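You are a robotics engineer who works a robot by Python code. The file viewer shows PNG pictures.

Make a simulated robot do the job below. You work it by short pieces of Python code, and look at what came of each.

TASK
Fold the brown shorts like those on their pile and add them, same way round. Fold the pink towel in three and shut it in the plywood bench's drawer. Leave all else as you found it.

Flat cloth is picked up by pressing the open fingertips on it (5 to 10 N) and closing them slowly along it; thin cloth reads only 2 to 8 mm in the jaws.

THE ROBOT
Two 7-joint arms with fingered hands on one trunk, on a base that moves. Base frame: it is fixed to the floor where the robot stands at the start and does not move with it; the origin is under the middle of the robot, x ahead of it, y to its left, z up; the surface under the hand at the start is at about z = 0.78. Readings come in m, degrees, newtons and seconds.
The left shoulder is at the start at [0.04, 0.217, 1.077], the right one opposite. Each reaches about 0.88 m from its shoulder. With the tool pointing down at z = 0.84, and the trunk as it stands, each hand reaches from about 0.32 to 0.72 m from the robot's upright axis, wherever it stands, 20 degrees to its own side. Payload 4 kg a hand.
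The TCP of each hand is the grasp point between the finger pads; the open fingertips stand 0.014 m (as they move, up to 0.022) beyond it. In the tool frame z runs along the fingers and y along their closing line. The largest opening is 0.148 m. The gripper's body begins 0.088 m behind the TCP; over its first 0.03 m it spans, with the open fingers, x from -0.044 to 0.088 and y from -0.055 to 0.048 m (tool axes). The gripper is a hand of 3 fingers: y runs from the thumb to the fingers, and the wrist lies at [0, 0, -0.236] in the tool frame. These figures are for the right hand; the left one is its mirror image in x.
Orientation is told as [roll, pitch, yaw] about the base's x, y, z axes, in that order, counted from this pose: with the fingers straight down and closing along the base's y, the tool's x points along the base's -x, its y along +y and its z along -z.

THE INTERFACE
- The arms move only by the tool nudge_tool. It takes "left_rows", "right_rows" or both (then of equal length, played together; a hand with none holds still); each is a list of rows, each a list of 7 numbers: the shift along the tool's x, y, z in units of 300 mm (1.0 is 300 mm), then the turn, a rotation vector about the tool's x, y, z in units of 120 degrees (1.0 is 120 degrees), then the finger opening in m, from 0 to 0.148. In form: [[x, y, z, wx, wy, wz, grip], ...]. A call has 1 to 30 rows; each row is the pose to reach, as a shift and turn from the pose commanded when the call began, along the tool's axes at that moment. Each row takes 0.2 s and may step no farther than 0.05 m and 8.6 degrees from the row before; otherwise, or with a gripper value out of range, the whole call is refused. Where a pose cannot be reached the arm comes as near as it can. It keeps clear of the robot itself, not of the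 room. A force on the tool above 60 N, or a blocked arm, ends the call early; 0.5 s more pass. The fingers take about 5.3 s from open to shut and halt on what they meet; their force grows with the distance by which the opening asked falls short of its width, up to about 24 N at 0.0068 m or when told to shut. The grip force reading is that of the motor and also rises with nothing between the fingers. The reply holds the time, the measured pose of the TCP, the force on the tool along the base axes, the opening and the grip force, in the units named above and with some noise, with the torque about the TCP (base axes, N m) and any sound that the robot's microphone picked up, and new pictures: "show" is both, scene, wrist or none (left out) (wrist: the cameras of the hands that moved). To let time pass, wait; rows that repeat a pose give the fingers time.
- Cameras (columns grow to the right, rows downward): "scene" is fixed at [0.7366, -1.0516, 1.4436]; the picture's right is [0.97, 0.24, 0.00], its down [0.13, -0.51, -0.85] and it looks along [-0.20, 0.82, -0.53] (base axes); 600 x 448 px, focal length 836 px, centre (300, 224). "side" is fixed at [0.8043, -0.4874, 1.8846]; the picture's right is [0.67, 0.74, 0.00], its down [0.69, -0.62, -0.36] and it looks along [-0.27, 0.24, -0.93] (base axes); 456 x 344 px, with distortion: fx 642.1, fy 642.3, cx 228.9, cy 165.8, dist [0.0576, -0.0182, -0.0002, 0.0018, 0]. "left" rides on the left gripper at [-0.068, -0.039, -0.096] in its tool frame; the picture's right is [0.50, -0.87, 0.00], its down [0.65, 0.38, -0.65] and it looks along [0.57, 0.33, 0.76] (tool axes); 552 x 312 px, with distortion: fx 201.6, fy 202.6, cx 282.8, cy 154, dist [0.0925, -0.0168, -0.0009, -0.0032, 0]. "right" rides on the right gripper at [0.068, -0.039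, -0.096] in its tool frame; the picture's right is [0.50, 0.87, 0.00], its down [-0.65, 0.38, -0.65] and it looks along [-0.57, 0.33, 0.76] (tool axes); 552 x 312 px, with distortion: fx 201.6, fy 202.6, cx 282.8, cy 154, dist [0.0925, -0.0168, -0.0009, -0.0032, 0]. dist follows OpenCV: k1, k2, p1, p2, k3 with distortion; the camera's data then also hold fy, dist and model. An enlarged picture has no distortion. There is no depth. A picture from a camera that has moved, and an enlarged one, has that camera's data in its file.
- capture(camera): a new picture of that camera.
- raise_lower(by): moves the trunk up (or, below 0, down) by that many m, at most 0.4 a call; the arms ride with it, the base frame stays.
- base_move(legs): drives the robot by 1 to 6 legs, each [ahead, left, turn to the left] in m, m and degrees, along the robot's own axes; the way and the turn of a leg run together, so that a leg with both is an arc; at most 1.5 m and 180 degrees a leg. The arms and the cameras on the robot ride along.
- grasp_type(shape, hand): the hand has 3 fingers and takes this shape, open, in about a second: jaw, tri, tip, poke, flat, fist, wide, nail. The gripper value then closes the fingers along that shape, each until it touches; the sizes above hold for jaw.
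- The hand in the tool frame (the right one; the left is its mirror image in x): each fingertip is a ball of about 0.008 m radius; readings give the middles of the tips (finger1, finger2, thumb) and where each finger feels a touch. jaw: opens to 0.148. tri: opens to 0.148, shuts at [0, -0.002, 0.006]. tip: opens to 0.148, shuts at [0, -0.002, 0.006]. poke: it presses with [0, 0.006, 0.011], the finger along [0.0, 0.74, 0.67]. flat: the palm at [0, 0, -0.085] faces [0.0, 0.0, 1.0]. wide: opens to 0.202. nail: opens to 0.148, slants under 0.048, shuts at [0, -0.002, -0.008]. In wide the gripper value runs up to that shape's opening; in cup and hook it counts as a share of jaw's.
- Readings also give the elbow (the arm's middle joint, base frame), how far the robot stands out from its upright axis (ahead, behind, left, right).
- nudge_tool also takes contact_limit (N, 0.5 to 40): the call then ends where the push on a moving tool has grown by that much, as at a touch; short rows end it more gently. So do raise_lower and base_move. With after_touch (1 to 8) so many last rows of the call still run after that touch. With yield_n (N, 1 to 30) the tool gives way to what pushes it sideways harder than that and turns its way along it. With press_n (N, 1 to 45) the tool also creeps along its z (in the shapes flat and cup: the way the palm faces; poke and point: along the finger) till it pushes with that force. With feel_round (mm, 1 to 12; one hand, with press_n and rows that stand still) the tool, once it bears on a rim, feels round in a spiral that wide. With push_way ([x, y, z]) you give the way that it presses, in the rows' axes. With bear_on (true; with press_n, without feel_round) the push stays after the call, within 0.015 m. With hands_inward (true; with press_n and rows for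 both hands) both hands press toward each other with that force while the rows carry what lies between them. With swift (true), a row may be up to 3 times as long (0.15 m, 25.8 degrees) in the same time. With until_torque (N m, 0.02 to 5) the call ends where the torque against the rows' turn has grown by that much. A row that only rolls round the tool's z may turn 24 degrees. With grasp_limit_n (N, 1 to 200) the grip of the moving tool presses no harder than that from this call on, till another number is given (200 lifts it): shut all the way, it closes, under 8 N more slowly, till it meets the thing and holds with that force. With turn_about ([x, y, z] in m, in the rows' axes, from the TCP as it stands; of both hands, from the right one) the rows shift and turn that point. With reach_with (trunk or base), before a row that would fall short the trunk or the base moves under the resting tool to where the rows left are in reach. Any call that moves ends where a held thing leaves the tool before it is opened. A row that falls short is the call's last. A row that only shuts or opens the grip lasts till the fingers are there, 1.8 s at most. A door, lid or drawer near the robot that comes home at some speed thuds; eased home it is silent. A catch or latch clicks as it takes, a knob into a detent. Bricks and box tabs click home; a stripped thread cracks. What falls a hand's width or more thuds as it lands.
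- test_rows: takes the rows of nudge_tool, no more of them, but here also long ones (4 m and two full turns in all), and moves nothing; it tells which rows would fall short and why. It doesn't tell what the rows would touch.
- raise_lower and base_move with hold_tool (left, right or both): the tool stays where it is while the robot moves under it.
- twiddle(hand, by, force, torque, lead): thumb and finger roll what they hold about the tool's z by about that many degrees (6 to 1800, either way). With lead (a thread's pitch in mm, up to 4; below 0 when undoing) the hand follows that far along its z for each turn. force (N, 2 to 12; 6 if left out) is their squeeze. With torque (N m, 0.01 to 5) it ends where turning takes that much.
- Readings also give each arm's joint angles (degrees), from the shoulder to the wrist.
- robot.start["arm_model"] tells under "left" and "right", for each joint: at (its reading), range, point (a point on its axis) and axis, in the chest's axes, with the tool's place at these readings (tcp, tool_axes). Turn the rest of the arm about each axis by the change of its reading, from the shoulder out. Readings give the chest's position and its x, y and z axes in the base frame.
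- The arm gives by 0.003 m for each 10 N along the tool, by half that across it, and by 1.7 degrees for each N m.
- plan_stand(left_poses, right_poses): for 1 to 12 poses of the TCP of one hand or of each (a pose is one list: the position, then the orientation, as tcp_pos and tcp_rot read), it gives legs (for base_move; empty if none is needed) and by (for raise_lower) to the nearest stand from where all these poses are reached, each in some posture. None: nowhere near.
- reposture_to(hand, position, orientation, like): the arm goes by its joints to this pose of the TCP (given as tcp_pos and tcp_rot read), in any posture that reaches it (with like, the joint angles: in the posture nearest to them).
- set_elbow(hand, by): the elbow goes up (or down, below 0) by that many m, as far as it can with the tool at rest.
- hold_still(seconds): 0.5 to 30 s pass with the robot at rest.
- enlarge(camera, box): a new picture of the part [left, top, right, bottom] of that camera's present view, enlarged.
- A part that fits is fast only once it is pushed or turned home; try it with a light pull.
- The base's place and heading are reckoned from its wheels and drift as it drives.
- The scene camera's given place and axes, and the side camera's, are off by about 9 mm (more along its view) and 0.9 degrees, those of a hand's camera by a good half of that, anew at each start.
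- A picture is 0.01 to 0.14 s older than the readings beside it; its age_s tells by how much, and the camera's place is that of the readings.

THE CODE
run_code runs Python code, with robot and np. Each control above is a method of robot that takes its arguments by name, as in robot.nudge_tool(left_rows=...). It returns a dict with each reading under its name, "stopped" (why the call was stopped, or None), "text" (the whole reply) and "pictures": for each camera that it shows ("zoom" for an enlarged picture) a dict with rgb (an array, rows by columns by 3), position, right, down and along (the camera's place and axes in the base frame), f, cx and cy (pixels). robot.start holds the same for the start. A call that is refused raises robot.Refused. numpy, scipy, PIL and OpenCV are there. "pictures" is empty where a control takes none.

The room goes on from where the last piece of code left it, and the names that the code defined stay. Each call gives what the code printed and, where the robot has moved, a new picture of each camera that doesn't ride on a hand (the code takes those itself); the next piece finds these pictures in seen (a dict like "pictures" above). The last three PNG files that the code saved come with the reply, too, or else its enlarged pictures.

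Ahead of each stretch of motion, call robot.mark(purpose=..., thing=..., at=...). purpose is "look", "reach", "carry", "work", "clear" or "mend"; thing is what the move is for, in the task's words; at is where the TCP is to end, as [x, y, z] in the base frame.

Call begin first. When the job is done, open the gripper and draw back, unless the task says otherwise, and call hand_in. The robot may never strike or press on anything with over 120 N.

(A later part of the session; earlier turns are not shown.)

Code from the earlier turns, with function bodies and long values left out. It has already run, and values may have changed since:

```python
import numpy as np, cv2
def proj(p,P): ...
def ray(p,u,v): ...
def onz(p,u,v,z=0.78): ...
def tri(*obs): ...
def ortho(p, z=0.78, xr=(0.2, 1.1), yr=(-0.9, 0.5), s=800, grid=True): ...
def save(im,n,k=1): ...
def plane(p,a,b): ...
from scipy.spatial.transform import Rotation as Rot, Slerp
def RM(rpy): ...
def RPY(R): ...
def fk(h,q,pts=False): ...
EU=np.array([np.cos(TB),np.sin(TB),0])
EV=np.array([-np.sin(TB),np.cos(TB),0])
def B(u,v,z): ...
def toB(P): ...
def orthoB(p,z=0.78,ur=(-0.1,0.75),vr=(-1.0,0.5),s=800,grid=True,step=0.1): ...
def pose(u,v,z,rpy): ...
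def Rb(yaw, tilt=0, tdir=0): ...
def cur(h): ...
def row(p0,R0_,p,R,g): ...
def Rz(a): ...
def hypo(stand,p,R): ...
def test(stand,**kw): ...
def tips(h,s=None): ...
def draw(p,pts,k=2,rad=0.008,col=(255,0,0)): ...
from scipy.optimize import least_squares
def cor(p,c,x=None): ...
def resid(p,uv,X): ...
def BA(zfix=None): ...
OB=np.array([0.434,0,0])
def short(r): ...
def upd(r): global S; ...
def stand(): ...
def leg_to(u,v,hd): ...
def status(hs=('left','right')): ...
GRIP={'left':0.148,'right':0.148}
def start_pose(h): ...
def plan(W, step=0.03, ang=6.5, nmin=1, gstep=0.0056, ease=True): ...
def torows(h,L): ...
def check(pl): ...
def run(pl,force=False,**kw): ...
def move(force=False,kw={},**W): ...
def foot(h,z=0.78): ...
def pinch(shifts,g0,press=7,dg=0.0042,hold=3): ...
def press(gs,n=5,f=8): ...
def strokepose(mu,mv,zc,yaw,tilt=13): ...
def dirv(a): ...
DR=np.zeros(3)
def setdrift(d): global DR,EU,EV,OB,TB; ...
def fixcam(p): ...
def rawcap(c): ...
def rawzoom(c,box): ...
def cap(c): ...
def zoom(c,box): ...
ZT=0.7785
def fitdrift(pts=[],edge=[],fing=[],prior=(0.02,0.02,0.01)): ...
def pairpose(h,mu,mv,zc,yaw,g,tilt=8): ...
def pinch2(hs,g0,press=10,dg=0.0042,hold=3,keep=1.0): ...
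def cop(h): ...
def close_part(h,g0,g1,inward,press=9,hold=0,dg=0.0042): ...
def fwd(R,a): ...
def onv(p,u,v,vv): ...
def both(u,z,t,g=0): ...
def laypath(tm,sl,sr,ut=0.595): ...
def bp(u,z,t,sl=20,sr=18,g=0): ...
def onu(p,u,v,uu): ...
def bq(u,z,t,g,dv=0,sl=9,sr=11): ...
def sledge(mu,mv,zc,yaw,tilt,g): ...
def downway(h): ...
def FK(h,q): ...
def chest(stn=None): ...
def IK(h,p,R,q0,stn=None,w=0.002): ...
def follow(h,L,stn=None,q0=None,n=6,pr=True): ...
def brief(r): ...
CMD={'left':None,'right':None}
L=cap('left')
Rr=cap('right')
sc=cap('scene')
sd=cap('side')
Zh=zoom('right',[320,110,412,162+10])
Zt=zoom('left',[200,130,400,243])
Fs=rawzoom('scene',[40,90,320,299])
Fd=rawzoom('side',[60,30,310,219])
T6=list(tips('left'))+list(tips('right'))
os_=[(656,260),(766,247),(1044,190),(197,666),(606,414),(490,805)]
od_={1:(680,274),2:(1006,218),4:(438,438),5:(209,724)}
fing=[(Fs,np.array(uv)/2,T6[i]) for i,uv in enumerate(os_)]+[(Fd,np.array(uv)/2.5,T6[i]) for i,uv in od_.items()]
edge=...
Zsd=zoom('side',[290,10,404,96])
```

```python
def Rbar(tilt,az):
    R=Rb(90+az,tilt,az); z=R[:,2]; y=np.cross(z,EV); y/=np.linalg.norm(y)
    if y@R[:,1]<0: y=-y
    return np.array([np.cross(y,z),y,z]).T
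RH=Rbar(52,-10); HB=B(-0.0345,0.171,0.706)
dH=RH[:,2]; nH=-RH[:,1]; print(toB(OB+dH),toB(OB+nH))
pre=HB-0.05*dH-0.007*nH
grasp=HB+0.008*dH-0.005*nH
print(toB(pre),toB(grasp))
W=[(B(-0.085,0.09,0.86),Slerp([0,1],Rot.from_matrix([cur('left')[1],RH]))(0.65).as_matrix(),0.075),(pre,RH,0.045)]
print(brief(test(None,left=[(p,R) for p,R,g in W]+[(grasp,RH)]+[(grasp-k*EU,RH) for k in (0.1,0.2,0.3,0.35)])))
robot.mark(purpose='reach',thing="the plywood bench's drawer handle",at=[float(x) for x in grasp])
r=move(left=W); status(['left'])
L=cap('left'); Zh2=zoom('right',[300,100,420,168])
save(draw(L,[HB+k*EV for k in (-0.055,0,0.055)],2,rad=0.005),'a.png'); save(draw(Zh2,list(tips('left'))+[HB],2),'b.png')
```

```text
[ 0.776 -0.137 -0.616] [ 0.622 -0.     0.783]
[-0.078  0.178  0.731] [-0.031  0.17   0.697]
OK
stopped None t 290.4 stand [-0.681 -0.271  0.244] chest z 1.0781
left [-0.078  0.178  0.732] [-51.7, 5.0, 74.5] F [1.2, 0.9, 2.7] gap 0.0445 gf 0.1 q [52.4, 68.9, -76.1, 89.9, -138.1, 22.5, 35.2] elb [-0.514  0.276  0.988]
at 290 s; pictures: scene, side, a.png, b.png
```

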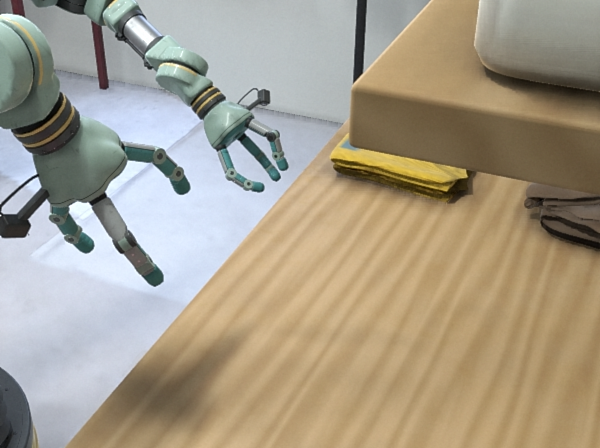

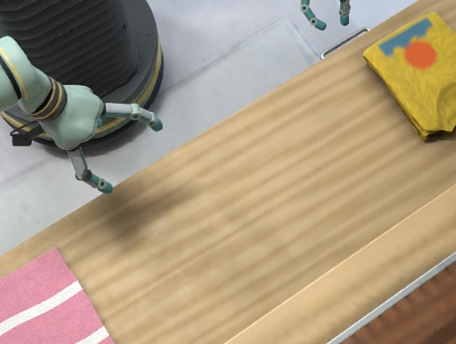

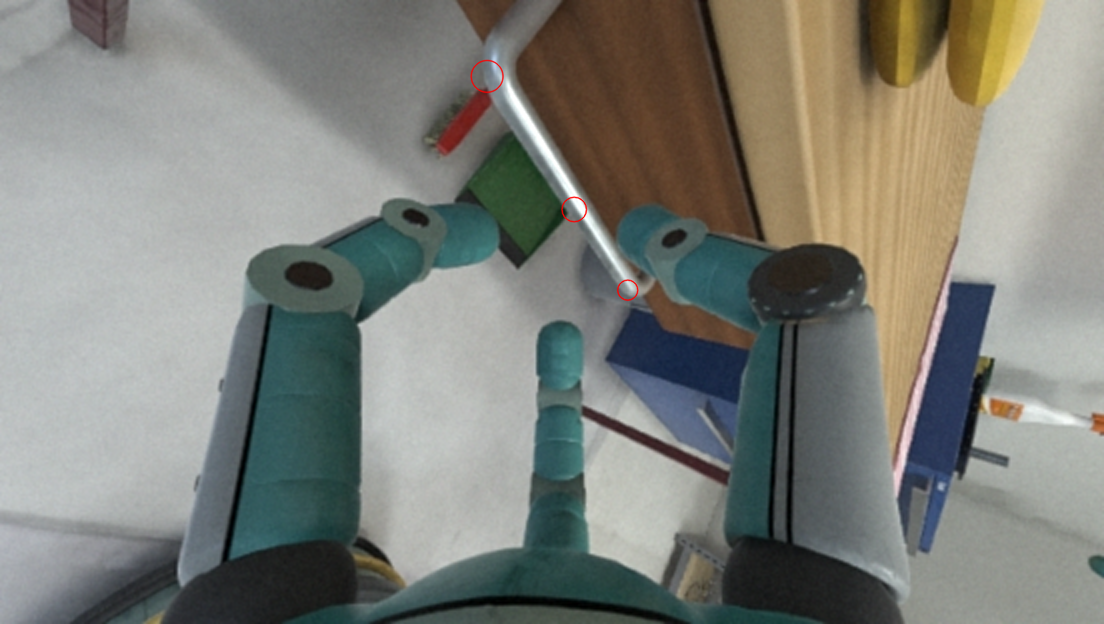

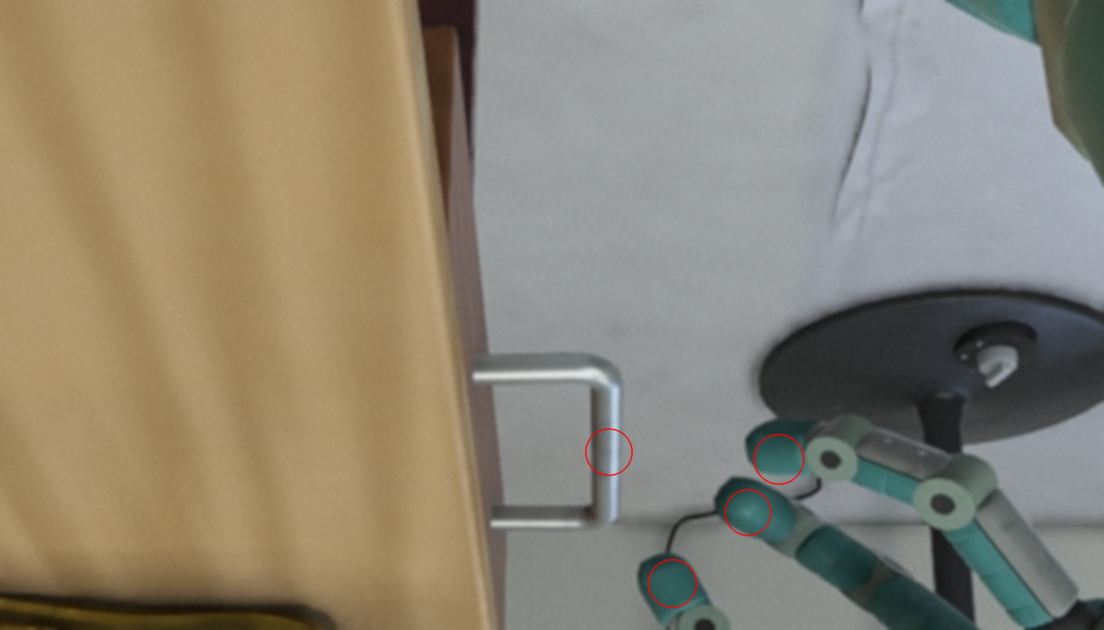

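```python
g1=HB+0.008*dH-0.007*nH; g2=HB+0.008*dH-0.003*nH
r=move(left=[(g1,RH,0.038),(g2,RH,0.0)],step=0.015,ease=False)
r=upd(robot.nudge_tool(left_rows=[[0,0,0,0,0,0,0.0]]*2))
status(['left']); print(short(r)); print([toB(t) for t in tips('left')])
L=cap('left'); save(L['rgb'],'a.png',2)
Zh2=zoom('right',[300,100,420,168]); save(Zh2['rgb'],'b.png',2)
```

```text
STOPPED stopped in row 11 (left hand): the held thing left the tool; the commanded pose is now the measured one
stopped None t 295.5 stand [-0.681 -0.271  0.244] chest z 1.078
left [-0.029  0.17   0.699] [-51.8, 5.0, 74.5] F [3.3, 0.2, 2.2] gap 0.0 gf 23.5 q [56.1, 59.6, -80.8, 75.7, -127.5, 17.7, 26.4] elb [-0.466  0.246  0.966]
t: 295.5 | left_tcp_pos: [0.4354, 0.1619, 0.6993] | left_tcp_rot: [-51.8, 5.0, 74.5] | left_contact_force: [3.3, 0.2, 2.2] | left_mean force: [2.11, 0.58, 2.07] | left_moment: [0.03, 0.44, -0.15] | left_finger_gap: 0.0 | left_grip_force: 23.5 | left_shape: jaw | left_joint angles: [56.1, 59.6, -80.8, 75.7, -127.5, 17.7, 26.4] | left_elbow: [0.017, 0.308, 0.966] | right_tcp_pos: [0.3902, -0.368, 0.9558] | right_tcp_rot: [5.6, -27.1, 30.7] | right_contact_force: [0.6, 0.1, 0.0] | right_mean force: [0.91, 0.19, 0.16] | right_moment: [0.0, 0.09, 0.02] | right_finger_gap: 0.1233 | right_grip_force: 0.1 | right_shape: jaw | right_joint angles: [93.4, 21.8, -77.6, 60.4, -114.7, 91.0, 60.4] | right_elbow: [0.053, -0.549, 1.106] | left joints allow a turn about the tool's z of: [250.0, -220.0] | trunk travel left (down, up): [-0.249, 0.257] | robot x, y, heading: [-0.2803, -0.166, -9.2] | stands out: [0.76, 0.28, 0.58, 0.4] | chest position: [-0.2737, -0.1668, 1.078] | chest axes: [[0.9874, -0.1582, -0.0053], [0.1582, 0.9874, -0.0012], [0.0054, 0.0004, 1.0]]
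[array([-0.025,  0.174,  0.693]), array([-0.026,  0.164,  0.694]), array([-0.022,  0.17 ,  0.701])]
at 296 s; pictures: scene, side, a.png, b.png
```

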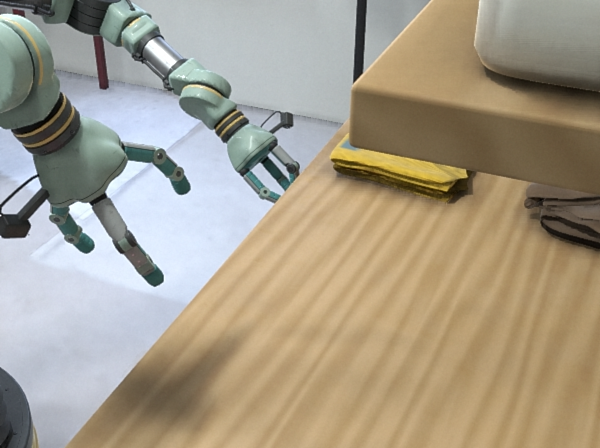

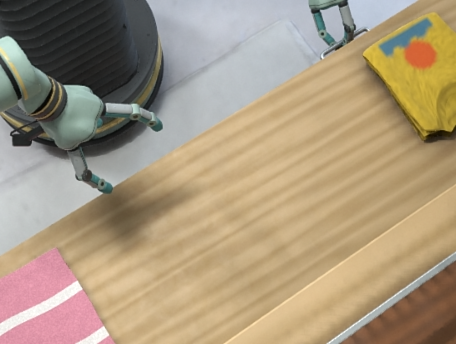

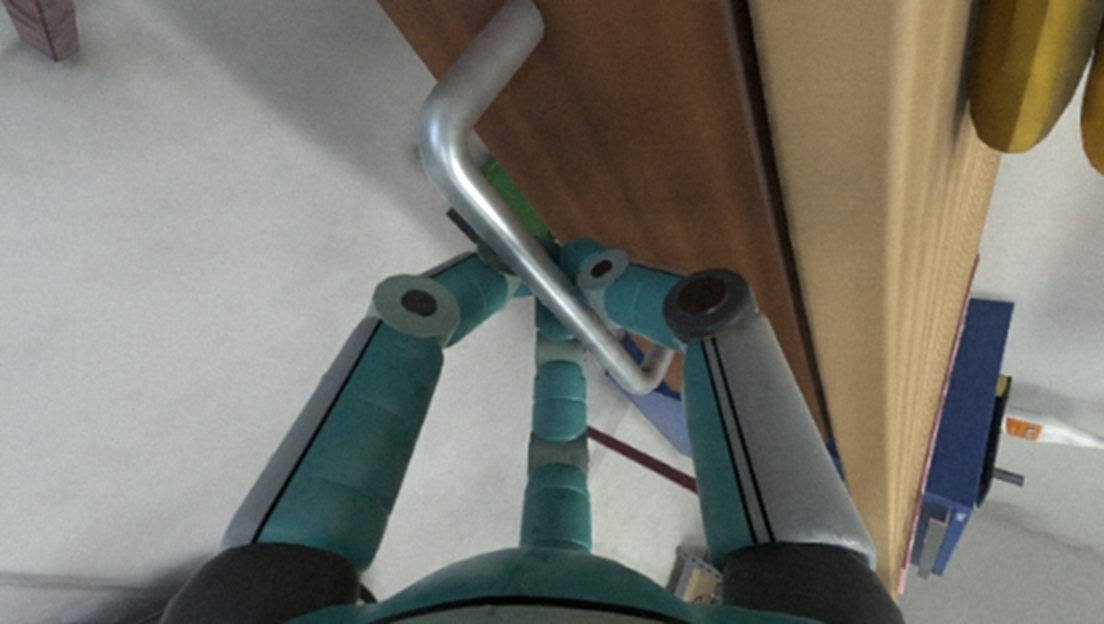

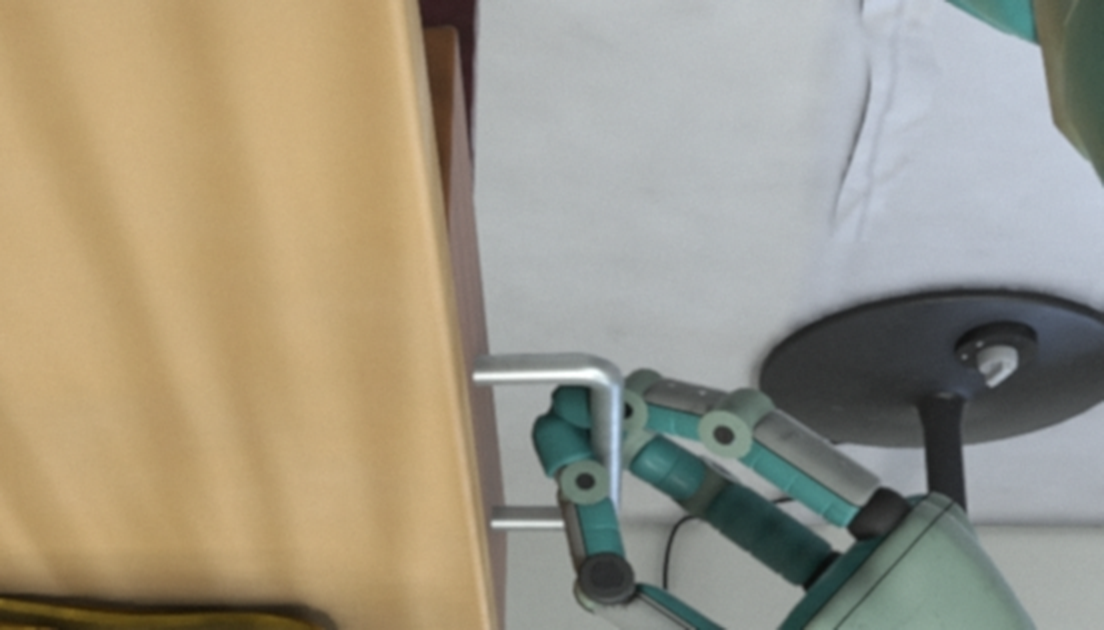

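```python
def line_rows(h,vec,ds,g):
    p,R=cur(h); d=R.T@np.asarray(vec,float)/0.3
    return [[float(x) for x in d*s]+[0,0,0,float(g)] for s in ds]
GRIP['left']=0.0; CMD['left']=None
robot.mark(purpose='work',thing="the plywood bench's drawer",at=[float(x) for x in cur('left')[0]-0.27*EU])
ds=np.cumsum([0.003,0.004,0.005,0.007,0.009,0.012,0.015,0.018,0.02,0.02,0.018,0.014,0.01,0.005])
r=upd(robot.nudge_tool(left_rows=line_rows('left',-EU,ds,0.0),yield_n=10))
status(['left']); print(short(r)[:900])
L=cap('left'); save(L['rgb'],'a.png',2)
Zh2=zoom('right',[320,90,480,180]); save(Zh2['rgb'],'b.png',2)
Zc=zoom('scene',[140,110,380,289]); save(Zc['rgb'],'c.png',2)
```

```text
stopped None t 298.9 stand [-0.681 -0.271  0.244] chest z 1.078
left [-0.185  0.17   0.699] [-51.8, 4.9, 74.6] F [14.8, -2.0, 2.5] gap 0.0 gf 24.0 q [7.9, 75.2, -39.1, 106.9, -165.2, 24.3, 53.4] elb [-0.606  0.293  0.972]
t: 298.9 | left_tcp_pos: [0.2819, 0.1875, 0.6994] | left_tcp_rot: [-51.8, 4.9, 74.6] | left_contact_force: [14.8, -2.0, 2.5] | left_moment: [0.12, 0.6, -0.11] | left_finger_gap: 0.0 | left_grip_force: 24.0 | left_shape: jaw | left_touch: [-, -, [-0.0001, -0.0058, 0.0017]] | left_joint angles: [7.9, 75.2, -39.1, 106.9, -165.2, 24.3, 53.4] | left_elbow: [-0.113, 0.378, 0.972] | right_tcp_pos: [0.3906, -0.3681, 0.9554] | right_tcp_rot: [5.6, -27.0, 30.7] | right_contact_force: [0.4, 0.5, -0.1] | right_moment: [-0.05, 0.05, -0.03] | right_finger_gap: 0.1233 | right_grip_force: 0.0 | right_shape: jaw | right_joint angles: [93.4, 21.9, -77.6, 60.6, -114.7, 91.0, 60.4] | right_elbow: [0.0531, -0.55, 1.106] | left joints allow a turn about the tool's z of: [220.0, -230.0] | trunk travel left (down, up): [-0.249, 0.257] | robot x, y, heading: [-0.2803, -0.166, -9.2] | stands out: [0.76, 0.28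, 0.6
at 299 s; pictures: scene, side, a.png, b.png, c.png
```

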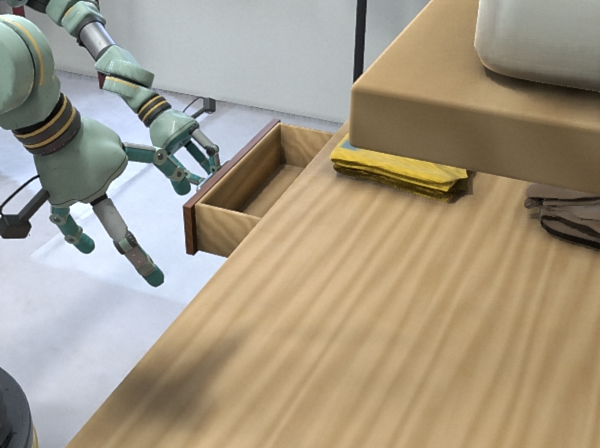

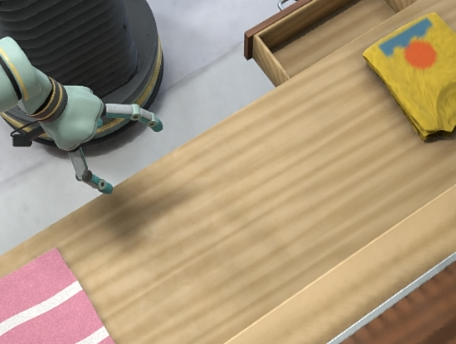

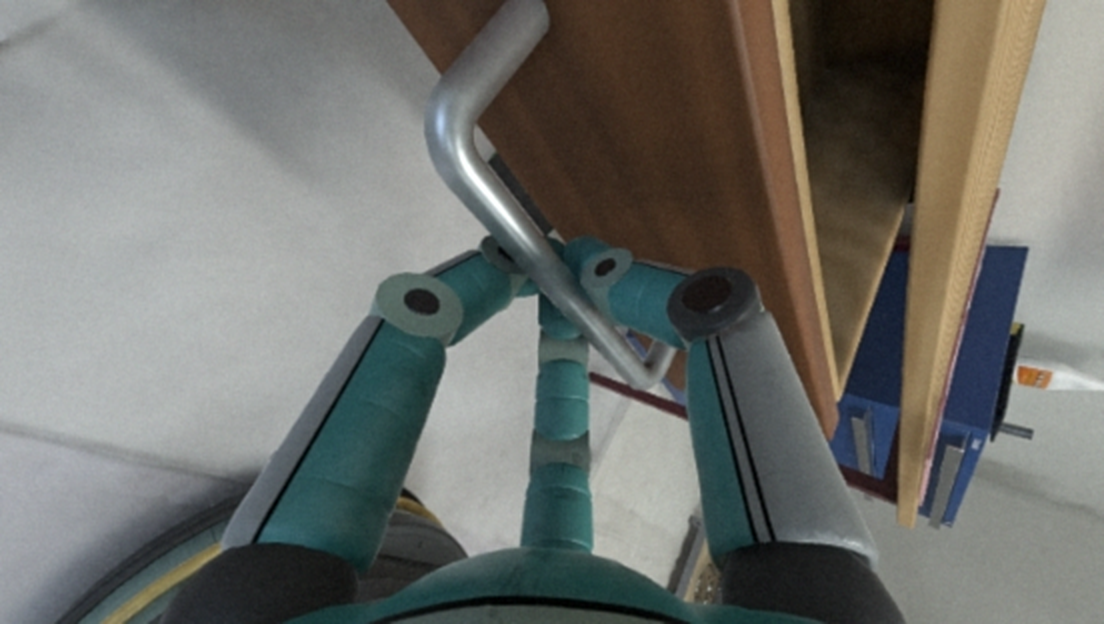

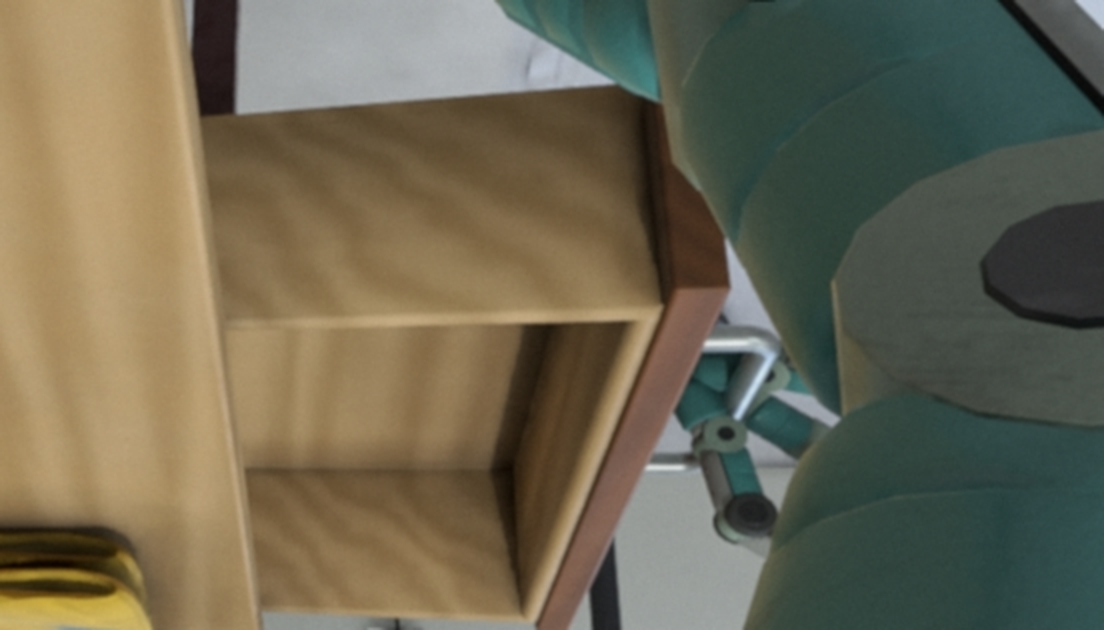

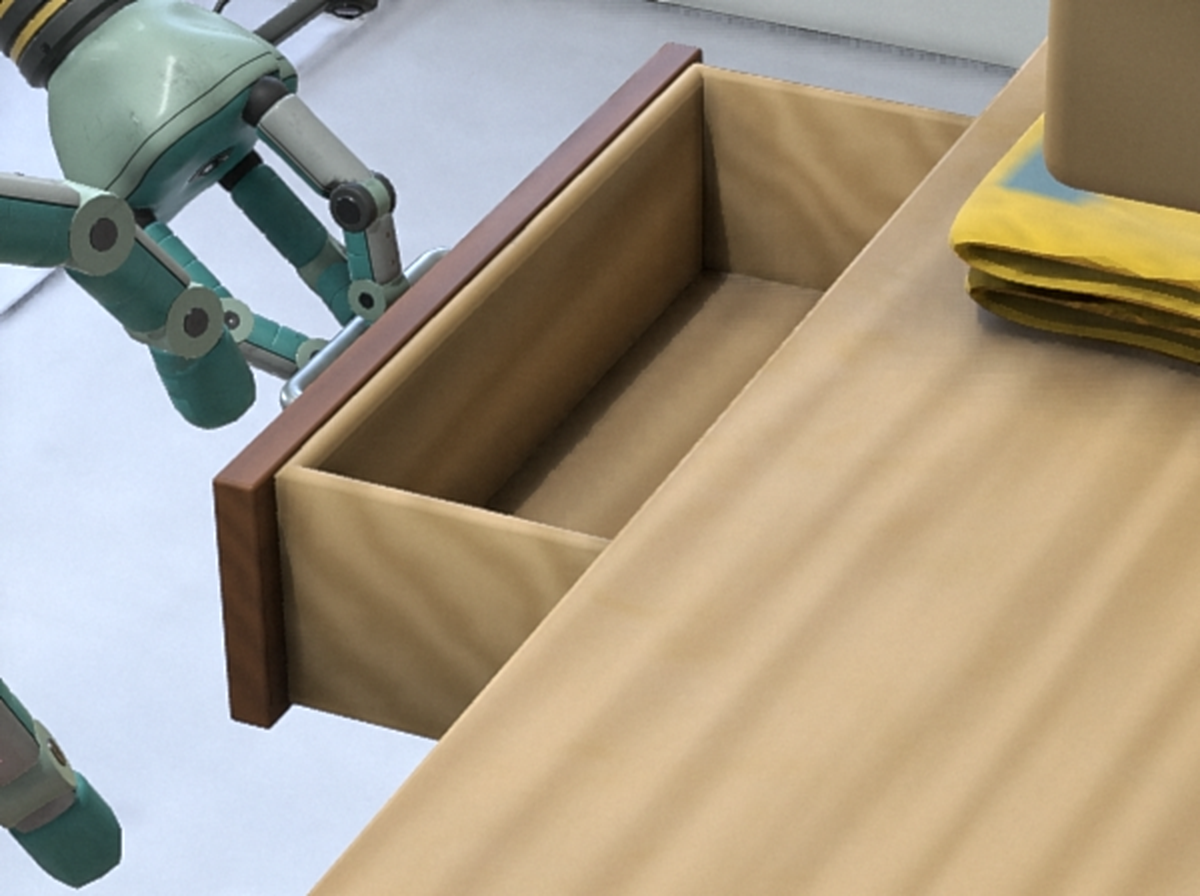

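```python
Zi=zoom('left',[370,0,510,120]); im=np.clip((Zi['rgb']/255.)**0.5*255,0,255).astype(np.uint8); save(im,'a.png',2); print(im.shape)
# drawer inner dims
for n,a,b in (('inner top far-front',(700,72),(524,612)),('floor far-front',(703,268),(514,470)),('inner top near-front',(312,466),(628,322)),('front top near outer',(214,481),(728,289))):
    X,e=tri((Zc,a[0]/2,a[1]/2),(Zh2,b[0]/2,b[1]/2)); print(n,toB(X).round(4),np.round(e,4))
print(onu(Zc,700/2,72/2,-0.123),onu(Zc,703/2,268/2,-0.123))
p0=cur('left')[0]
print(brief(test(None,left=[(p0-k*EU,RH) for k in (0.03,0.06,0.09,0.12,0.15,0.18)])))
```

```text
(315, 552, 3)
inner top far-front [-0.125  0.328  0.748] [0.003 0.003]
floor far-front [-0.122  0.32   0.67 ] [0.001 0.001]
inner top near-front [-0.122  0.013  0.751] [0.001 0.001]
front top near outer [-0.145 -0.01   0.753] [0.001 0.001]
[-0.123  0.321  0.754] [-0.123  0.322  0.67 ]
OK
at 299 s; pictures: scene, side, a.png
```

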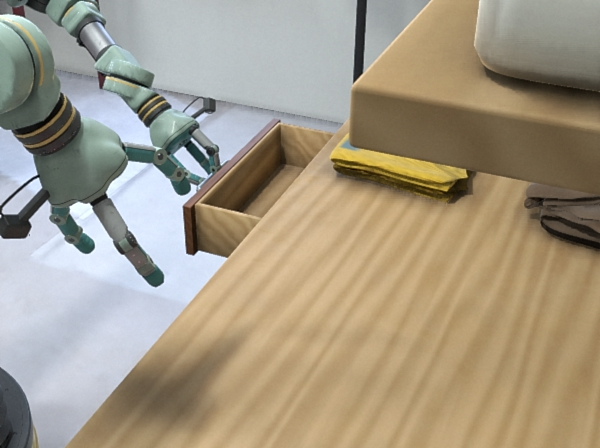

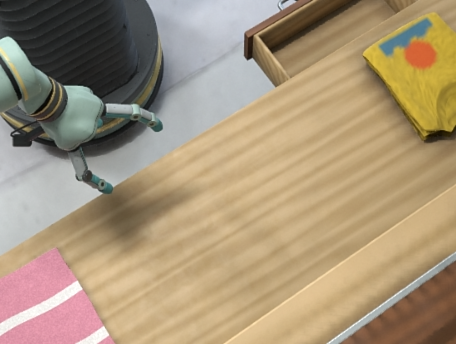

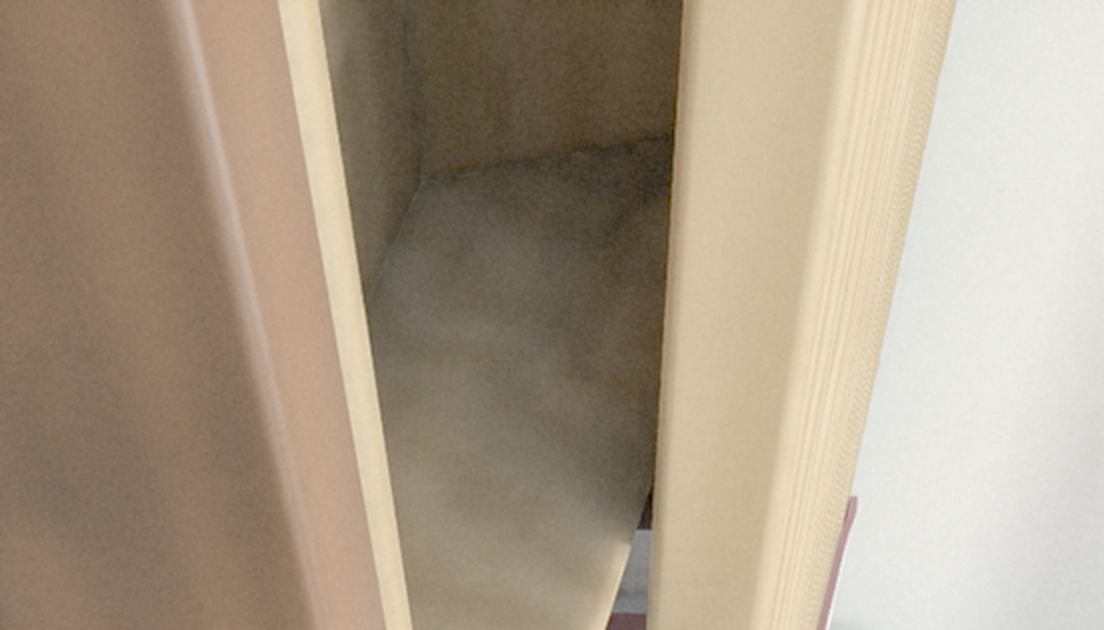

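```python
print(toB(onz(Zi,210,91,0.670)), onv(Zi,210,91,0.013))
```

```text
[0.162 0.012 0.67 ] [0.16  0.013 0.671]
at 299 s; pictures: none, as the robot has not moved
```

```python
robot.mark(purpose='work',thing="the plywood bench's drawer",at=[float(x) for x in cur('left')[0]-0.10*EU])
ds=np.arange(1,24)*0.005
r=upd(robot.nudge_tool(left_rows=line_rows('left',-EU,ds,0.0),contact_limit=9))
status(['left']); print(short(r)[:600])
Zc=zoom('scene',[100,90,380,299]); save(Zc['rgb'],'c.png',2)
```

```text
stopped stopped in row 23 (left hand): the force on the tool changed by as much as was asked; the commanded pose now lies on the row's line, as far along as the tool got t 304.4 stand [-0.682 -0.271  0.244] chest z 1.0766
left [-0.293  0.17   0.699] [-51.6, 5.0, 74.5] F [9.9, -1.1, 2.2] gap 0.0 gf 24.1 q [-41.8, 60.3, 14.8, 120.1, -149.8, 30.2, 19.6] elb [-0.739  0.265  0.928]
t: 304.4 | left_tcp_pos: [0.1754, 0.2053, 0.6993] | left_tcp_rot: [-51.6, 5.0, 74.5] | left_contact_force: [9.9, -1.1, 2.2] | left_moment: [0.03, 0.49, -0.19] | left_finger_gap: 0.0 | left_grip_force: 24.1 | left_shape: jaw | left_touch: [-, -, [-0.0002, -0.0075, 0.0018]] | left_joint angles: [-41.8, 60.3, 14.8, 120.1, -149.8, 30.2, 19.6] | left_elbow: [-0.249, 0.372, 0.928] | right_tcp_pos: [0.39, -0.3675, 0.956] | right_tcp_rot: [5.6, -27.1, 30.7] | right_contact_force: [0.6, 0.5, 0.6] | right_moment: [-0.09, 0.11, -0.02] | right_finger_gap: 0.1233 | right_grip_force: 0.0 | right_shape: jaw
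at 304 s; pictures: scene, side, c.png
```

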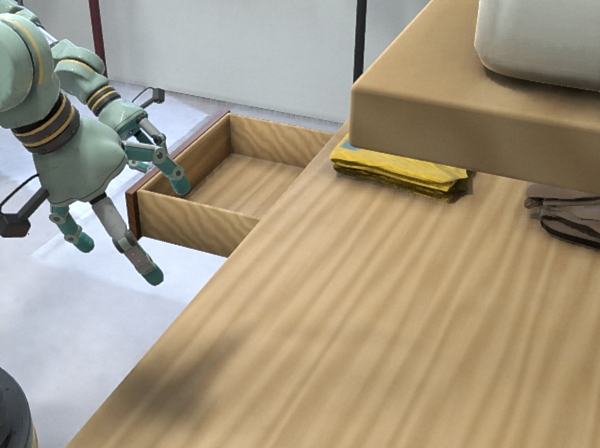

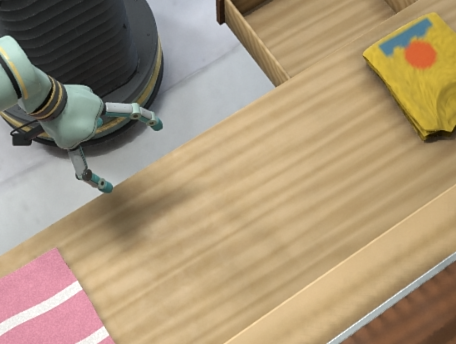

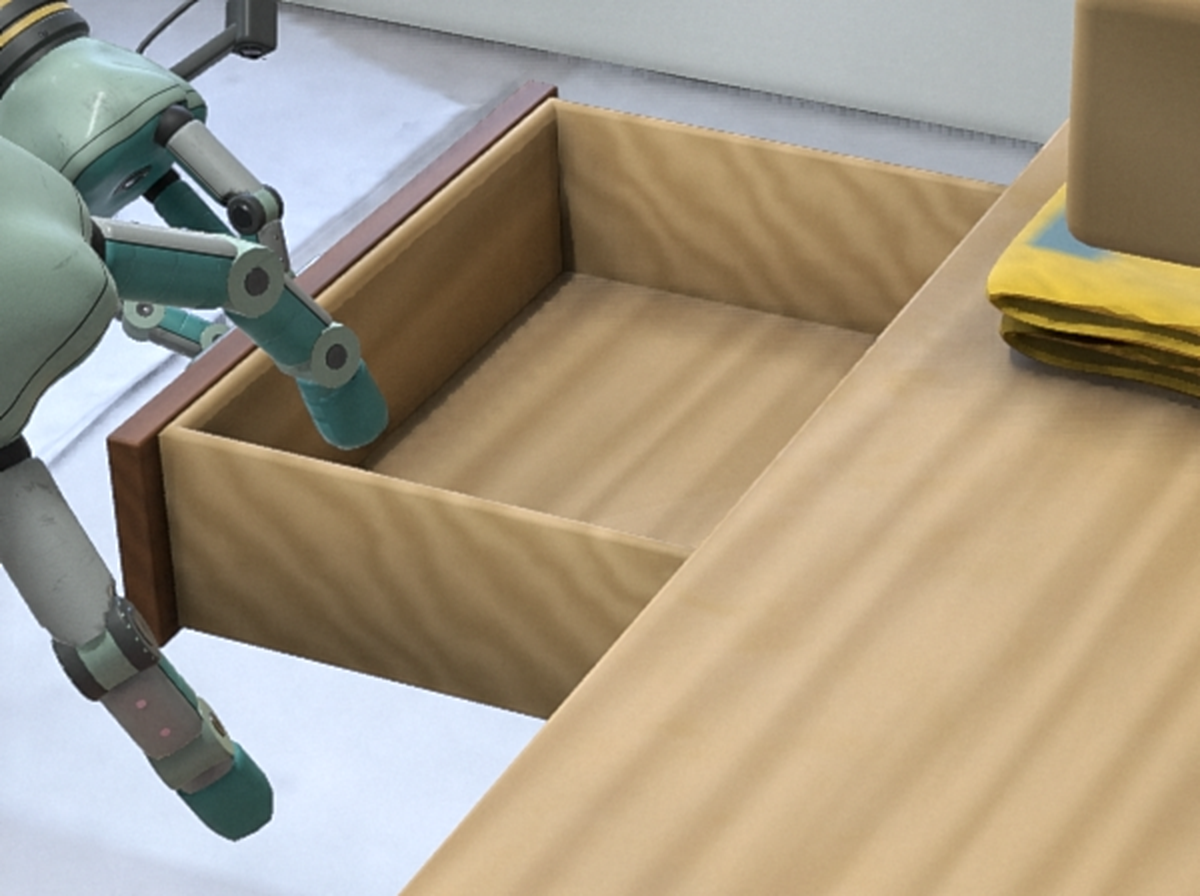

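```python
qL0=np.array([90.9,27.0,-72.3,66.5,-122.9,95.0,56.0]); qR0=np.array([93.5,21.9,-77.6,60.7,-114.8,91.0,60.5])
VC=-0.65
def Rin(h,tilt,lean,roll=0):
    az=-lean if h=='left' else lean
    return Rb(90+az+(roll if h=='left' else -roll),tilt,az)
for u0 in (-0.42,-0.50,-0.60):
  for dz in (0,-0.15):
    out=[]
    for tilt,lean in ((60,20),(60,35),(75,20),(75,35),(85,25),(85,40)):
        W=[(B(0.05,VC-0.10,0.85),Rb(60)),(B(-0.012,VC-0.08,0.785),Rin('right',tilt,lean))]
        r=test((u0,VC,0,dz),right=W)
        o=follow('right',W,(u0,VC,0,dz),q0=qR0,pr=False,n=4)[-1]
        out.append('%d/%d %s q5 %d q6 %d'%(tilt,lean,'ok' if brief(r)=='OK' else 'XX',o[0][4],o[0][5]))
    print(u0,dz,' | '.join(out))
```

```text
-0.42 0 60/20 XX q5 -162 q6 85 | 60/35 XX q5 -162 q6 78 | 75/20 XX q5 -162 q6 95 | 75/35 XX q5 -162 q6 59 | 85/25 XX q5 -162 q6 98 | 85/40 XX q5 -133 q6 57
-0.42 -0.15 60/20 XX q5 -162 q6 80 | 60/35 XX q5 -162 q6 62 | 75/20 XX q5 -162 q6 89 | 75/35 XX q5 -162 q6 70 | 85/25 XX q5 -162 q6 94 | 85/40 XX q5 -160 q6 43
-0.5 0 60/20 XX q5 -162 q6 69 | 60/35 XX q5 -162 q6 69 | 75/20 XX q5 -162 q6 90 | 75/35 XX q5 -162 q6 56 | 85/25 XX q5 -162 q6 89 | 85/40 XX q5 -139 q6 31
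-0.5 -0.15 60/20 XX q5 -162 q6 78 | 60/35 XX q5 -162 q6 78 | 75/20 XX q5 -162 q6 78 | 75/35 XX q5 -162 q6 78 | 85/25 XX q5 -162 q6 78 | 85/40 XX q5 -162 q6 58
-0.6 0 60/20 XX q5 -162 q6 59 | 60/35 XX q5 -162 q6 60 | 75/20 XX q5 -162 q6 59 | 75/35 XX q5 -162 q6 39 | 85/25 XX q5 -162 q6 34 | 85/40 XX q5 -149 q6 13
-0.6 -0.15 60/20 XX q5 -162 q6 66 | 60/35 ok q5 -156 q6 59 | 75/20 XX q5 -162 q6 65 | 75/35 XX q5 -162 q6 66 | 85/25 XX q5 -162 q6 66 | 85/40 XX q5 -162 q6 36
at 304 s; pictures: scene, side
```

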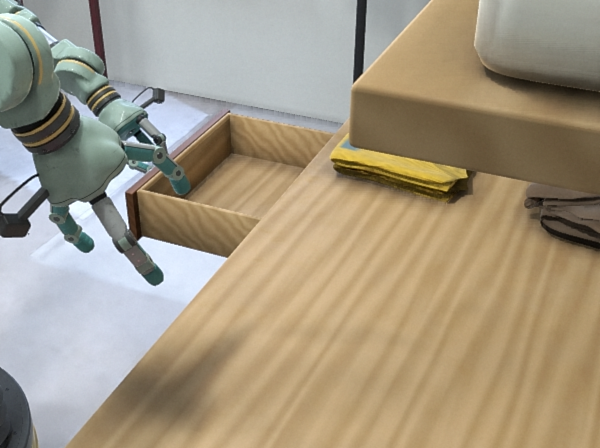

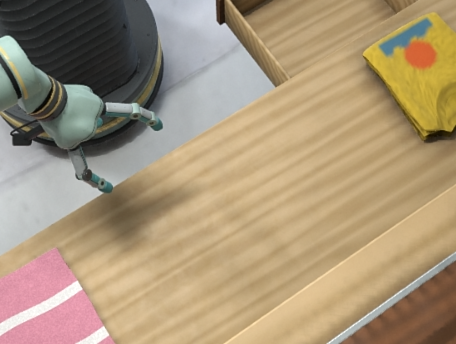

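```python
def IKe(h,p,R,ez,q0,stn):
    c,C=chest(stn); pc=C.T@(p-c); Rc=C.T@R
    def f(q):
        a,Ra,pts=FK(h,q); return np.r_[(a-pc)*100,Rot.from_matrix(Rc.T@Ra).as_rotvec()*30,(pts[3][2]-ez)*20]
    s=least_squares(f,q0,max_nfev=60); a,Ra,pts=FK(h,s.x)
    return s.x,np.linalg.norm(s.fun),np.array([toB(C@x+c) for x in pts])
for u0,dz in ((-0.55,-0.1),(-0.65,-0.1),(-0.72,-0.1),(-0.55,-0.24),(-0.65,-0.24),(-0.72,-0.24)):
  for tilt,lean in ((65,15),(65,30),(80,15),(80,30)):
    p,R=B(-0.012,VC-0.08,0.785),Rin('right',tilt,lean); q=np.array([60,50,-70,90,-170,40,50.]); out=[]
    for ez in (-0.05,-0.12,-0.19,-0.25,-0.30):
        q,e,pts=IKe('right',p,R,ez,q,(u0,VC,0,dz))
        out.append('%.2f: q5 %d q6 %d q2 %d%s'%(ez,q[4],q[5],q[1],'' if e<0.1 else ' x'))
    print(u0,dz,tilt,lean,' | '.join(out))
```

```text
-0.55 -0.1 65 15 -0.05: q5 -202 q6 98 q2 37 | -0.12: q5 -203 q6 101 q2 37 | -0.19: q5 -205 q6 103 q2 33 | -0.25: q5 -208 q6 106 q2 26 | -0.30: q5 -211 q6 108 q2 14
-0.55 -0.1 65 30 -0.05: q5 -188 q6 67 q2 46 | -0.12: q5 -183 q6 71 q2 46 | -0.19: q5 -180 q6 77 q2 40 | -0.25: q5 -180 q6 85 q2 31 | -0.30: q5 -184 q6 96 q2 18
-0.55 -0.1 80 15 -0.05: q5 -230 q6 105 q2 34 | -0.12: q5 -228 q6 98 q2 38 | -0.19: q5 -225 q6 90 q2 37 | -0.25: q5 -220 q6 84 q2 32 | -0.30: q5 -215 q6 79 q2 24
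-0.55 -0.1 80 30 -0.05: q5 -223 q6 69 q2 45 | -0.12: q5 -213 q6 62 q2 48 | -0.19: q5 -202 q6 57 q2 45 | -0.25: q5 -191 q6 57 q2 37 | -0.30: q5 -182 q6 60 q2 27
-0.65 -0.1 65 15 -0.05: q5 -188 q6 75 q2 35 | -0.12: q5 -189 q6 80 q2 34 | -0.19: q5 -192 q6 84 q2 28 | -0.25: q5 -196 q6 89 q2 18 | -0.30: q5 -205 q6 94 q2 -5
-0.65 -0.1 65 30 -0.05: q5 -173 q6 48 q2 41 | -0.12: q5 -168 q6 56 q2 40 | -0.19: q5 -167 q6 65 q2 33 | -0.25: q5 -171 q6 77 q2 21 | -0.30: q5 -185 q6 96 q2 -2 x
-0.65 -0.1 80 15 -0.05: q5 -215 q6 78 q2 34 | -0.12: q5 -213 q6 74 q2 36 | -0.19: q5 -210 q6 69 q2 33 | -0.25: q5 -205 q6 66 q2 26 | -0.30: q5 -200 q6 64 q2 14
-0.65 -0.1 80 30 -0.05: q5 -214 q6 48 q2 41 | -0.12: q5 -201 q6 43 q2 42 | -0.19: q5 -186 q6 42 q2 38 | -0.25: q5 -174 q6 46 q2 29 | -0.30: q5 -167 q6 55 q2 16
-0.72 -0.1 65 15 -0.05: q5 -179 q6 61 q2 31 | -0.12: q5 -181 q6 67 q2 29 | -0.19: q5 -185 q6 73 q2 22 | -0.25: q5 -192 q6 80 q2 8 | -0.30: q5 -198 q6 83 q2 -6 x
-0.72 -0.1 65 30 -0.05: q5 -161 q6 36 q2 35 | -0.12: q5 -156 q6 47 q2 33 | -0.19: q5 -159 q6 60 q2 25 | -0.25: q5 -171 q6 78 q2 7 | -0.30: q5 -179 q6 85 q2 -2 x
-0.72 -0.1 80 15 -0.05: q5 -208 q6 63 q2 30 | -0.12: q5 -206 q6 59 q2 31 | -0.19: q5 -201 q6 56 q2 27 | -0.25: q5 -196 q6 54 q2 18 | -0.30: q5 -187 q6 56 q2 -4
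-0.72 -0.1 80 30 -0.05: q5 -212 q6 35 q2 35 | -0.12: q5 -192 q6 30 q2 36 | -0.19: q5 -171 q6 32 q2 31 | -0.25: q5 -159 q6 42 q2 20 | -0.30: q5 -161 q6 61 q2 -1 x
-0.55 -0.24 65 15 -0.05: q5 -188 q6 117 q2 33 | -0.12: q5 -200 q6 131 q2 26 | -0.19: q5 -222 q6 148 q2 12 | -0.25: q5 -252 q6 161 q2 -10 x | -0.30: q5 -250 q6 159 q2 -10 x
-0.55 -0.24 65 30 -0.05: q5 -164 q6 87 q2 43 | -0.12: q5 -170 q6 102 q2 35 | -0.19: q5 -184 q6 122 q2 20 | -0.25: q5 -220 q6 154 q2 -3 x | -0.30: q5 -219 q6 152 q2 -3 x
-0.55 -0.24 80 15 -0.05: q5 -207 q6 108 q2 37 | -0.12: q5 -209 q6 111 q2 33 | -0.19: q5 -211 q6 113 q2 25 | -0.25: q5 -215 q6 115 q2 12 | -0.30: q5 -219 q6 116 q2 -8 x
-0.55 -0.24 80 30 -0.05: q5 -186 q6 71 q2 48 | -0.12: q5 -182 q6 77 q2 43 | -0.19: q5 -180 q6 85 q2 34 | -0.25: q5 -182 q6 97 q2 19 | -0.30: q5 -191 q6 114 q2 -2 x
-0.65 -0.24 65 15 -0.05: q5 -176 q6 94 q2 32 | -0.12: q5 -187 q6 105 q2 24 | -0.19: q5 -204 q6 118 q2 8 | -0.25: q5 -220 q6 124 q2 -8 x | -0.30: q5 -219 q6 123 q2 -8 x
-0.65 -0.24 65 30 -0.05: q5 -154 q6 71 q2 38 | -0.12: q5 -162 q6 87 q2 30 | -0.19: q5 -180 q6 108 q2 12 | -0.25: q5 -198 q6 122 q2 -2 x | -0.30: q5 -198 q6 122 q2 -2 x
-0.65 -0.24 80 15 -0.05: q5 -194 q6 82 q2 36 | -0.12: q5 -195 q6 86 q2 32 | -0.19: q5 -197 q6 89 q2 22 | -0.25: q5 -202 q6 94 q2 4 | -0.30: q5 -205 q6 95 q2 -7 x
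-0.65 -0.24 80 30 -0.05: q5 -175 q6 52 q2 44 | -0.12: q5 -170 q6 60 q2 38 | -0.19: q5 -169 q6 70 q2 27 | -0.25: q5 -177 q6 89 q2 6 | -0.30: q5 -181 q6 95 q2 -1 x
-0.72 -0.24 65 15 -0.05: q5 -170 q6 81 q2 28 | -0.12: q5 -182 q6 93 q2 19 | -0.19: q5 -209 q6 107 q2 -7 | -0.25: q5 -209 q6 106 q2 -7 x | -0.30: q5 -209 q6 106 q2 -7 x
-0.72 -0.24 65 30 -0.05: q5 -147 q6 63 q2 32 | -0.12: q5 -159 q6 80 q2 23 | -0.19: q5 -189 q6 106 q2 -2 x | -0.25: q5 -189 q6 106 q2 -2 x | -0.30: q5 -189 q6 106 q2 -2 x
-0.72 -0.24 80 15 -0.05: q5 -187 q6 67 q2 32 | -0.12: q5 -188 q6 71 q2 27 | -0.19: q5 -191 q6 76 q2 16 | -0.25: q5 -197 q6 82 q2 -6 x | -0.30: q5 -197 q6 81 q2 -6 x
-0.72 -0.24 80 30 -0.05: q5 -165 q6 40 q2 38 | -0.12: q5 -160 q6 50 q2 32 | -0.19: q5 -163 q6 65 q2 19 | -0.25: q5 -174 q6 83 q2 -1 x | -0.30: q5 -174 q6 83 q2 -1 x
at 304 s; pictures: none, as the robot has not moved
```

```python
def flip(h,q):
    a,Ra,_=FK(h,q); best=None
    for d5 in (120,180,240):
        for d7 in (-120,-180,-240):
            s=least_squares(lambda x:Rot.from_matrix(Ra.T@FK(h,np.r_[q[:4],x])[1]).as_rotvec(),[q[4]+d5,-q[5],q[6]+d7])
            x=(s.x+180)%360-180
            if np.linalg.norm(s.fun)<1e-4 and x[1]*q[5]<0: return np.r_[q[:4],x]
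print(flip('right',qR0).round(0), flip('left',qL0).round(0))
for nm,stn,p,R in (('pinch yaw60',(-0.42,VC,0,0),B(0.06,VC-0.08,0.8),Rb(60)),('pinch yaw90',(-0.42,VC,0,0),B(0.06,VC-0.08,0.8),Rb(90)),
     ('far',(-0.42,VC,0,0),B(0.31,VC-0.08,0.8),Rb(90,20,0)),
     ('45/20',(-0.42,VC,0,0),B(-0.01,VC-0.08,0.785),Rin('right',45,20)),('45/20',(-0.55,VC,0,0),B(-0.01,VC-0.08,0.785),Rin('right',45,20)),('45/20',(-0.65,VC,0,0),B(-0.01,VC-0.08,0.785),Rin('right',45,20)),('45/10 low',(-0.65,VC,0,-0.12),B(-0.01,VC-0.08,0.785),Rin('right',45,10)),
     ('75/10',(-0.55,VC,0,0),B(-0.01,VC-0.08,0.785),Rin('right',75,10)),('75/0',(-0.62,VC,0,0),B(-0.01,VC-0.08,0.785),Rin('right',75,0)),
     ('drawer',(-0.62,0.167,0,0),B(-0.17,0.087,0.69),Rb(90,5,0)),('drawer top',(-0.62,0.167,0,0),B(-0.03,0.087,0.9),Rb(90,20,0))):
    out=[]; q=np.array([80,40,-70,90,-130,80,50.])
    for ez in (0.0,-0.1,-0.2):
        q,e,pts=IKe('right',p,R,ez,q,stn); f=flip('right',q)
        out.append('%s %s%s'%(q[4:].round(0),f[4:].round(0),'' if e<0.1 else ' x'))
    print(nm,stn[0],' | '.join(out))
```

```text
[ 94.  22. -78.  61. 119. -91. -66.] [ 91.  27. -72.  66. 114. -95. -67.]
pinch yaw60 -0.42 [-121.   98.   76.] [119. -98. -43.] | [-153.  131.   55.] [ 123. -131.  -29.] | [-208.  180.    6.] [ 151. -180.    6.] x
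pinch yaw90 -0.42 [-121.   98.   46.] [119. -98. -73.] | [-153.  131.   25.] [ 123. -131.  -59.] | [-208.  180.  -24.] [ 151. -180.  -24.] x
far -0.42 [-105.   72.   19.] [ 115.  -72. -121.] | [-191.  105.  -10.] [  55. -105. -124.] | [-220.  110.  -24.] [  31. -110. -133.] x
45/20 -0.42 [-198.  102.   86.] [  46. -102.  -31.] | [-200.  111.   58.] [  52. -111.  -50.] | [-206.  121.   29.] [  56. -121.  -68.]
45/20 -0.55 [-175.   71.   77.] [ 45. -71. -63.] | [-177.   84.   50.] [ 51. -84. -81.] | [-185.   98.   23.] [ 55. -98. -98.]
45/20 -0.65 [-158.   53.   69.] [ 50. -53. -83.] | [-163.   69.   40.] [  55.  -69. -102.] | [-175.   86.   11.] [  55.  -86. -118.]
45/10 low -0.65 [-158.   86.   47.] [ 72. -86. -83.] | [-176.  106.   22.] [  71. -106.  -91.] | [-207.  127.  -17.] [  64. -127. -106.]
75/10 -0.55 [-228.  120.  107.] [  34. -120.    9.] | [-234.  109.   80.] [  16. -109.  -30.] | [-233.   94.   61.] [  3. -94. -62.]
75/0 -0.62 [-209.  108.  111.] [  40. -108.    0.] | [-223.  106.   82.] [  24. -106.  -31.] | [-230.   97.   61.] [  9. -97. -60.]
drawer -0.62 [-123.   68.   73.] [ 95. -68. -69.] | [-143.   97.   54.] [ 96. -97. -67.] | [-172.  128.   26.] [  99. -128.  -63.]
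drawer top -0.62 [-147.  113.   31.] [ 108. -113.  -74.] | [-194.  151.   -7.] [ 112. -151.  -61.] | [-231.  180.  -42.] [ 129. -180.  -42.] x
at 304 s; pictures: none, as the robot has not moved
```

```python
CMD['left']=None; GRIP['left']=0.0
p0,R0=cur('left'); d=R0[:,2]; n=-R0[:,1]
a=p0+0.002*EU-0.003*n; b=a-0.045*d-0.002*n
cP=B(-0.27,0.05,0.93); cR=Rin('left',60,25)
W=[(b,R0,0.05),(B(-0.335,0.16,0.82),Slerp([0,1],Rot.from_matrix([R0,cR]))(0.4).as_matrix(),0.07),(cP,cR,0.10)]
print(brief(test(None,left=[(a,R0)]+[(p,R) for p,R,g in W])))
o=follow('left',[(p,R) for p,R,g in W])
for cP_,cR_ in ((B(-0.27,0.05,0.93),Rin('left',70,35)),(B(-0.25,0.05,0.93),Rin('left',50,25)),(B(-0.22,0.0,0.93),Rin('left',75,45))):
    print(brief(test(None,left=[(a,R0),(b,R0),(W[1][0],W[1][1]),(cP_,cR_)]))); follow('left',[(b,R0),(W[1][0],W[1][1]),(cP_,cR_)])
```

```text
left hand would fall short: row 4 (row 4: joint 4 at its end (1 is at the shoulder); short by 0.08 m and 22.0 degrees
   [-0.33  0.18  0.72] q [ -55.   60.   27.  125. -146.   29.   18.] err 0.000 0.0 elb [-0.77  0.27  0.95]
   [-0.34  0.16  0.82] q [ -46.   37.   37.  140. -153.   40.   32.] err 0.000 0.0 elb [-0.83  0.18  0.87]
   [-0.27  0.05  0.93] q [  -5.  -22.   32.  143. -163.   46.   11.] err 0.053 10.5 elb [-0.65 -0.17  0.73]
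left hand would fall short: row 4 (row 4: joint 4 at its end (1 is at the shoulder); short by 0.048 m and 15.0 degrees
   [-0.33  0.18  0.72] q [ -55.   60.   27.  125. -146.   29.   18.] err 0.000 0.0 elb [-0.77  0.27  0.95]
   [-0.34  0.16  0.82] q [ -46.   37.   37.  140. -153.   40.   32.] err 0.000 0.0 elb [-0.83  0.18  0.87]
   [-0.27  0.05  0.93] q [  -9.  -12.   26.  143. -163.   44.   29.] err 0.041 5.2 elb [-0.67 -0.12  0.72]
left hand would fall short: row 4 (row 4: joint 4 at its end (1 is at the shoulder); short by 0.094 m and 22.0 degrees
   [-0.33  0.18  0.72] q [ -55.   60.   27.  125. -146.   29.   18.] err 0.000 0.0 elb [-0.77  0.27  0.95]
   [-0.34  0.16  0.82] q [ -46.   37.   37.  140. -153.   40.   32.] err 0.000 0.0 elb [-0.83  0.18  0.87]
   [-0.25  0.05  0.93] q [  -0.  -22.   39.  143. -163.   59.   -2.] err 0.061 14.8 elb [-0.62 -0.17  0.73]
left hand would fall short: row 4 (row 4: joint 4 at its end (1 is at the shoulder); short by 0.059 m and 14.0 degrees
   [-0.33  0.18  0.72] q [ -55.   60.   27.  125. -146.   29.   18.] err 0.000 0.0 elb [-0.77  0.27  0.95]
   [-0.34  0.16  0.82] q [ -46.   37.   37.  140. -153.   40.   32.] err 0.000 0.0 elb [-0.83  0.18  0.87]
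   [-0.22  0.    0.93] q [  -1.  -16.   24.  143. -163.   56.   23.] err 0.014 1.6 elb [-0.62 -0.14  0.72]
at 304 s; pictures: scene, side
```

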